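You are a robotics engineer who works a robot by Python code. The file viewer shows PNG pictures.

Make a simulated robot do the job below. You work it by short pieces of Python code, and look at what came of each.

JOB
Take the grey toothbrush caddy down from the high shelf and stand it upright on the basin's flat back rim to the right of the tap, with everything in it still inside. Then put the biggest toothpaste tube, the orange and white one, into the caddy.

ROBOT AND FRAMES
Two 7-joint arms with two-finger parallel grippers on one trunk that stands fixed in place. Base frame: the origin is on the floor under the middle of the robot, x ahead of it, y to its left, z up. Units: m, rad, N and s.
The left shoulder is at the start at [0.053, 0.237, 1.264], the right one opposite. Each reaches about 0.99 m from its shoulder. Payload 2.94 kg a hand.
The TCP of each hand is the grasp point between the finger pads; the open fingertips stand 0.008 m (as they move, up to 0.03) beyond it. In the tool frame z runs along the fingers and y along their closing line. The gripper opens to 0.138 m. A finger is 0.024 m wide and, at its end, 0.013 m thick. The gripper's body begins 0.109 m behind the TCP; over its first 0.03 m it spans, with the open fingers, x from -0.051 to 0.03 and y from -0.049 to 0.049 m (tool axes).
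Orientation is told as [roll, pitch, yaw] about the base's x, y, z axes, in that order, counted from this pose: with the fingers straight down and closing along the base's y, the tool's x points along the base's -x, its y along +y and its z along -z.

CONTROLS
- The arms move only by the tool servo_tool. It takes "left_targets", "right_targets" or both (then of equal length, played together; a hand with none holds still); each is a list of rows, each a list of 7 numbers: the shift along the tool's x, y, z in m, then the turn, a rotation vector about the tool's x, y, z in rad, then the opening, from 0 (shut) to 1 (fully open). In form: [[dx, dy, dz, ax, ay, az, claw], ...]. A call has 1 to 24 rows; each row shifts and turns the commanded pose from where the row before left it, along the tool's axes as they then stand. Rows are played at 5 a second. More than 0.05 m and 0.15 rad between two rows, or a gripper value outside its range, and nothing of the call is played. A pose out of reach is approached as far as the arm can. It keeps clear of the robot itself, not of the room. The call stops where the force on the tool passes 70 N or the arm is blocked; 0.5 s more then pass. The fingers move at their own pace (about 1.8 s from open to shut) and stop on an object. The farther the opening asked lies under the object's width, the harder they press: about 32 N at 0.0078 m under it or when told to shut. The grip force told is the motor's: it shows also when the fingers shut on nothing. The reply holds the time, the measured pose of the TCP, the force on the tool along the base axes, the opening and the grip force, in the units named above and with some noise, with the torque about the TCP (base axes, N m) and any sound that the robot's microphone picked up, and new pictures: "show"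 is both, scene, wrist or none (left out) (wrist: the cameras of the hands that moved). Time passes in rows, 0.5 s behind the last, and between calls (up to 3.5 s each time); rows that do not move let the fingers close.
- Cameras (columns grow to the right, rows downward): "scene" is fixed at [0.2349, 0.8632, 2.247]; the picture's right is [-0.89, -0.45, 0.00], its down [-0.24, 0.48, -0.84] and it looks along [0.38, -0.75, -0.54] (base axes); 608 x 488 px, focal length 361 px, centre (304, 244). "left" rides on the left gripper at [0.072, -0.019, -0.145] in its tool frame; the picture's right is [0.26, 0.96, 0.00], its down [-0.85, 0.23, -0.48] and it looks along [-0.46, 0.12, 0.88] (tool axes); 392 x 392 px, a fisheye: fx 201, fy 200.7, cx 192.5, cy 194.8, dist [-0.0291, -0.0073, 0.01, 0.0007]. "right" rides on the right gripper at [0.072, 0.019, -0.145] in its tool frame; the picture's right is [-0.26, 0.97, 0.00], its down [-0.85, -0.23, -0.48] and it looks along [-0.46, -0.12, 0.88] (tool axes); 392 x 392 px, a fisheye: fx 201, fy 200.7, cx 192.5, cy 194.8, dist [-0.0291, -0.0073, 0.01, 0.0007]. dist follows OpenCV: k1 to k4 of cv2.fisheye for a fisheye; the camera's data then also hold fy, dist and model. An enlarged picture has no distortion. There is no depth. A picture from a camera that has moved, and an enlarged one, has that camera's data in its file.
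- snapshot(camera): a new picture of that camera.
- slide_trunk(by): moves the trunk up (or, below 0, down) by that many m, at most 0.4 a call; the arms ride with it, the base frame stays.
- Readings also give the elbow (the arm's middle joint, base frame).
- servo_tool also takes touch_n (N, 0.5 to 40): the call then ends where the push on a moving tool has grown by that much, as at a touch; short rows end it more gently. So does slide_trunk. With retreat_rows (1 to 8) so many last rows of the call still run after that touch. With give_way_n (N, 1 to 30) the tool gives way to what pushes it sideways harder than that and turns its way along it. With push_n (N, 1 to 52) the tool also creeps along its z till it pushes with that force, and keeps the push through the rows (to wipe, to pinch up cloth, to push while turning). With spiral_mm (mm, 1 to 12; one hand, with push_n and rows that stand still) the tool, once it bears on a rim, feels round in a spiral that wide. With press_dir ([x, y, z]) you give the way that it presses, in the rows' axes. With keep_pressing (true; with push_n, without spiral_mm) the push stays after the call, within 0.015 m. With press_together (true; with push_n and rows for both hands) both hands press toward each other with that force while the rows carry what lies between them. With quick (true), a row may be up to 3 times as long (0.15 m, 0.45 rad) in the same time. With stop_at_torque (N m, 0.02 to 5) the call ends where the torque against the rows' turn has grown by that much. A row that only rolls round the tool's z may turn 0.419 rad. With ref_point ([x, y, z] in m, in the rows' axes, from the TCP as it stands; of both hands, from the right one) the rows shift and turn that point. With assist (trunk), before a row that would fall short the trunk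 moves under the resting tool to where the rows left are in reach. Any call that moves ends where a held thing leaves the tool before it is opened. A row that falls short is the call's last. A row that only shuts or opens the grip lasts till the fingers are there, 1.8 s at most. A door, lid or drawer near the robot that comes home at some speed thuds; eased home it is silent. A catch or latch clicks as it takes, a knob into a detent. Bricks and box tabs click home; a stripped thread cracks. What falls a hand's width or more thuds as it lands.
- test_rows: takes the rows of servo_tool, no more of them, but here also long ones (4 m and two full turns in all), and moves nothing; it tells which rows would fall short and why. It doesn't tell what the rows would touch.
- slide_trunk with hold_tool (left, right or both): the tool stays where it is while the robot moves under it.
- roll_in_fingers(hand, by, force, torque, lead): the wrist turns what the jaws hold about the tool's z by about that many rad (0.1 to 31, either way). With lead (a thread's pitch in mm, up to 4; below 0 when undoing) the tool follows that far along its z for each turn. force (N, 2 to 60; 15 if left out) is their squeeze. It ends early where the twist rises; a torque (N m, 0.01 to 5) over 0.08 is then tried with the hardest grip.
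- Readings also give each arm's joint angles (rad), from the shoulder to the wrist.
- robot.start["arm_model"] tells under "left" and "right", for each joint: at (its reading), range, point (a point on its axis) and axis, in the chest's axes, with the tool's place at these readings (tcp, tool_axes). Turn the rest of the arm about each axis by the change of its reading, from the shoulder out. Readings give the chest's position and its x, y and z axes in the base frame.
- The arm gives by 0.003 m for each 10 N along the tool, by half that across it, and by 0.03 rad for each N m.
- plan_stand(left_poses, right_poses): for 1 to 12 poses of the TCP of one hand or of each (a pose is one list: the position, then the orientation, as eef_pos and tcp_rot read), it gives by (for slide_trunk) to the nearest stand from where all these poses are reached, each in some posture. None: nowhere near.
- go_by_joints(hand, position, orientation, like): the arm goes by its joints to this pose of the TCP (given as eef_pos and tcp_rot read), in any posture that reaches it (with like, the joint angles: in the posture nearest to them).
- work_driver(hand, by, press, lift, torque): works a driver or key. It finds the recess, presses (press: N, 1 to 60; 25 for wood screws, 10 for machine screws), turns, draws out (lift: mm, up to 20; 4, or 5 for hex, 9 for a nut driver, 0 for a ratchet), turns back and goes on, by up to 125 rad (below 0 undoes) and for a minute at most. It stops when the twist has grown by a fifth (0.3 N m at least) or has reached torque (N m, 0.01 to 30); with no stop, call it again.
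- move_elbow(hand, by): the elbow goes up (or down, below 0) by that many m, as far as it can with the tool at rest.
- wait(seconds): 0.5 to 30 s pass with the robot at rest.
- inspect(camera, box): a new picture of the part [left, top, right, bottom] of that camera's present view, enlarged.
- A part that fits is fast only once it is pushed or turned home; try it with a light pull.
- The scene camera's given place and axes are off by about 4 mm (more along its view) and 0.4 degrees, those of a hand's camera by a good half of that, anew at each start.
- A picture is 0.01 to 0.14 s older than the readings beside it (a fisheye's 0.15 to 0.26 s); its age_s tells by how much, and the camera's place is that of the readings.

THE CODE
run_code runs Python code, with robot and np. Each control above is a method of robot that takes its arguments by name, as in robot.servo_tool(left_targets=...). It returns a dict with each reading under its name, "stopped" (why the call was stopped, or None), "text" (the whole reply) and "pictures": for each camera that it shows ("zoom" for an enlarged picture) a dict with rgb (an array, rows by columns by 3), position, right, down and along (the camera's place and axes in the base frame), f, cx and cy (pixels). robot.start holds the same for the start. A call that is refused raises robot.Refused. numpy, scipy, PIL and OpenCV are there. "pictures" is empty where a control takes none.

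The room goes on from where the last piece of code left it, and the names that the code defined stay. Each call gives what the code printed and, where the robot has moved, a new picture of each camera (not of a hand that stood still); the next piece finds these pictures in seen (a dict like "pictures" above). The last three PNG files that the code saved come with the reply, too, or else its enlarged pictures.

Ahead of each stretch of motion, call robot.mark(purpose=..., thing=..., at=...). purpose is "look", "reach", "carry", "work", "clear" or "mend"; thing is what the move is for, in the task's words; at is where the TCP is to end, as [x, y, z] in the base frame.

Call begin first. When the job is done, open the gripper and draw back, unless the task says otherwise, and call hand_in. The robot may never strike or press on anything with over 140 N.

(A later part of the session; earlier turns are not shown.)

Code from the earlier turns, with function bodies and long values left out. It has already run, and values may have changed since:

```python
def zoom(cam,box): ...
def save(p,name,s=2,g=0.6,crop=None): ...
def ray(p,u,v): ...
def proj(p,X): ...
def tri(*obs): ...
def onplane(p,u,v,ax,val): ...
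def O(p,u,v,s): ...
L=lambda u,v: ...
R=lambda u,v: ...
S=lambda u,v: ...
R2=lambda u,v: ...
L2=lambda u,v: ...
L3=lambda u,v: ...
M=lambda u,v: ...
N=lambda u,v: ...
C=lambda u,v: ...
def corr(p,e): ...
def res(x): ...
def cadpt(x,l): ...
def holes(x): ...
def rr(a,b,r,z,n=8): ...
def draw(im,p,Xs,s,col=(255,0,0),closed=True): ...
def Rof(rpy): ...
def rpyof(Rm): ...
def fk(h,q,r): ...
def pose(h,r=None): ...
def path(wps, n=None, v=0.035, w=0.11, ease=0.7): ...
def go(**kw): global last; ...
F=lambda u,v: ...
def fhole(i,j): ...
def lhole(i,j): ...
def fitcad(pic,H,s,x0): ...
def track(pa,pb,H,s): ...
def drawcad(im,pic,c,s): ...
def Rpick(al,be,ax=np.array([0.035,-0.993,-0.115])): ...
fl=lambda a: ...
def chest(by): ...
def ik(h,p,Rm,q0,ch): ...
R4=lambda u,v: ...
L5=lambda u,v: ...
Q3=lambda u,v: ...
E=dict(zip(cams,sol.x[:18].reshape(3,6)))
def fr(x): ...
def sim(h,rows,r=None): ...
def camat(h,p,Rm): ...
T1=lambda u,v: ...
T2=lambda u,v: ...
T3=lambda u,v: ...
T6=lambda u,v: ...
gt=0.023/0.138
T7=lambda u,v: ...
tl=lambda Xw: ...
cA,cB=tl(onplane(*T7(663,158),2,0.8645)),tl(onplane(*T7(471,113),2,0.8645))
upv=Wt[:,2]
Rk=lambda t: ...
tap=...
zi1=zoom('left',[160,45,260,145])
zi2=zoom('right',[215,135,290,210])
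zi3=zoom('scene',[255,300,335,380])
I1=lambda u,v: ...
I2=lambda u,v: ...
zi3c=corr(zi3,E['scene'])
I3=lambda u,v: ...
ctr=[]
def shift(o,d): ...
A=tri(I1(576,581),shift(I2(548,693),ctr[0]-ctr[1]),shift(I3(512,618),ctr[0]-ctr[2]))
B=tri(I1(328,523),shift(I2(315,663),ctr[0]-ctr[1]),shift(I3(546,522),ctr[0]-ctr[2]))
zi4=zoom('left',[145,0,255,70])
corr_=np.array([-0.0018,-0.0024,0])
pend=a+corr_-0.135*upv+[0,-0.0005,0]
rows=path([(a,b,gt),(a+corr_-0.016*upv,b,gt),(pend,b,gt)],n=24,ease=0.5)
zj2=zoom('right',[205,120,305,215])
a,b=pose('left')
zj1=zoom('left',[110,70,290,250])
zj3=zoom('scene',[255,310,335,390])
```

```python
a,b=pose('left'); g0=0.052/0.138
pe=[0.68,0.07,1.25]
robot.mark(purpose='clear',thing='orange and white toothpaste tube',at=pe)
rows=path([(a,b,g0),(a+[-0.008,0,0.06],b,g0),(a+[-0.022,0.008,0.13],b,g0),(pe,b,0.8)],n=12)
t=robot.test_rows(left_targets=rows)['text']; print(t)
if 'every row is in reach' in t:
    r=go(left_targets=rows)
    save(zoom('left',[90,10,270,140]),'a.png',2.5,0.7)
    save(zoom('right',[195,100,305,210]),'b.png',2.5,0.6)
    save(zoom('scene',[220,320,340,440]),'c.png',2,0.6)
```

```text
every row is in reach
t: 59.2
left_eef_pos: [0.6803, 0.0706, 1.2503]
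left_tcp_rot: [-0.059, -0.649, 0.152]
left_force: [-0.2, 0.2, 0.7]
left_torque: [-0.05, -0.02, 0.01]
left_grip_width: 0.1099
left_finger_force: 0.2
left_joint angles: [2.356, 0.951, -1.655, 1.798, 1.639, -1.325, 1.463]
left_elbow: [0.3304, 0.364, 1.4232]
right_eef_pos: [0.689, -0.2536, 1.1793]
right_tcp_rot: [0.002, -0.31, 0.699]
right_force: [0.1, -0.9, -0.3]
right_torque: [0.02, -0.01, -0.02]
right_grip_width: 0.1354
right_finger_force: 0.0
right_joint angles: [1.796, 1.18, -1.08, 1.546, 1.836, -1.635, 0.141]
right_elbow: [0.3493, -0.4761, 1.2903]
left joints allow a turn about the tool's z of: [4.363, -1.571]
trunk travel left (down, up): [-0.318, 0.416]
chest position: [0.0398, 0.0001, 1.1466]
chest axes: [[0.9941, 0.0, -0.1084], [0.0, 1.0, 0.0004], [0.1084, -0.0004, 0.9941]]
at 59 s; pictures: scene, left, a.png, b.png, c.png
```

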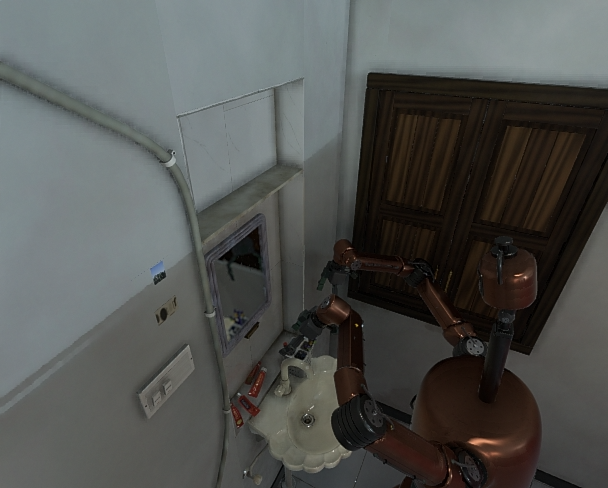

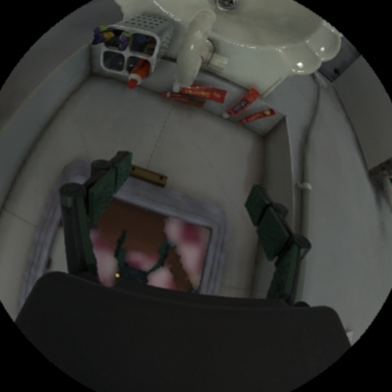

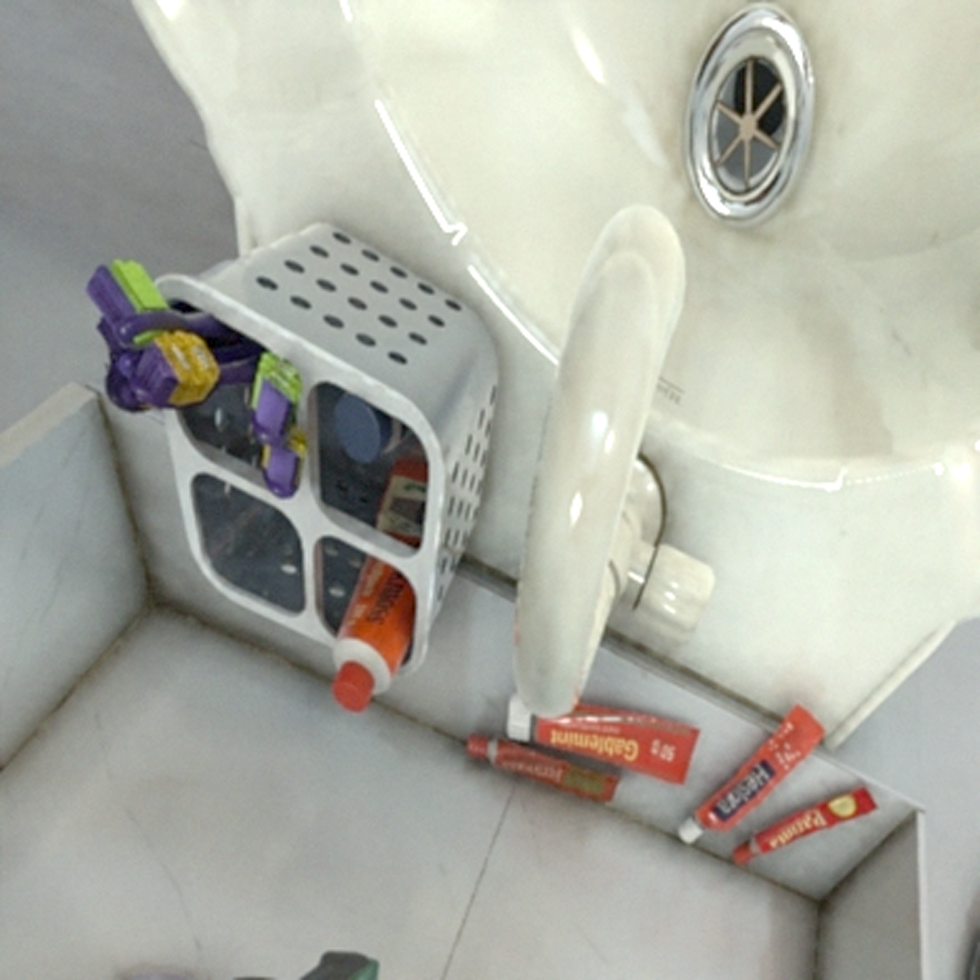

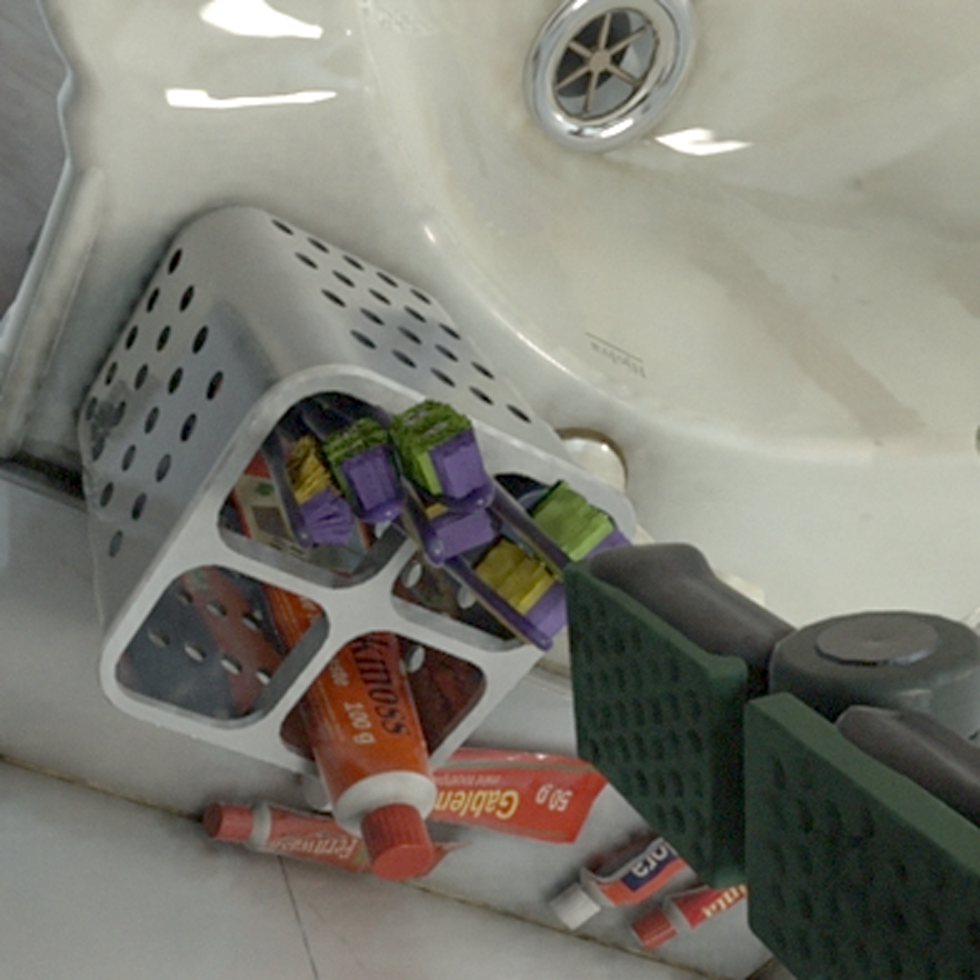

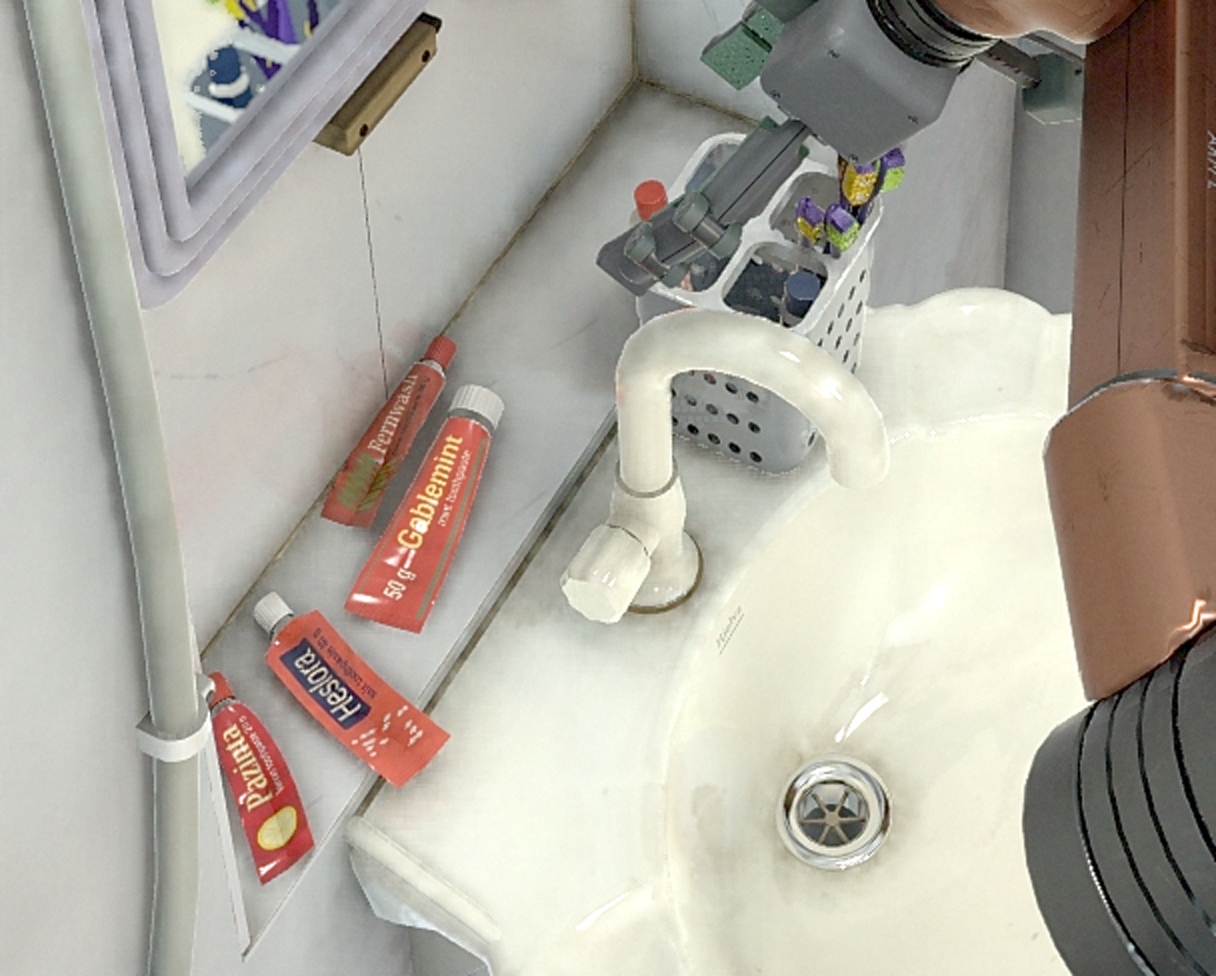

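Request:
hand_in()

```text
Handed in.
```

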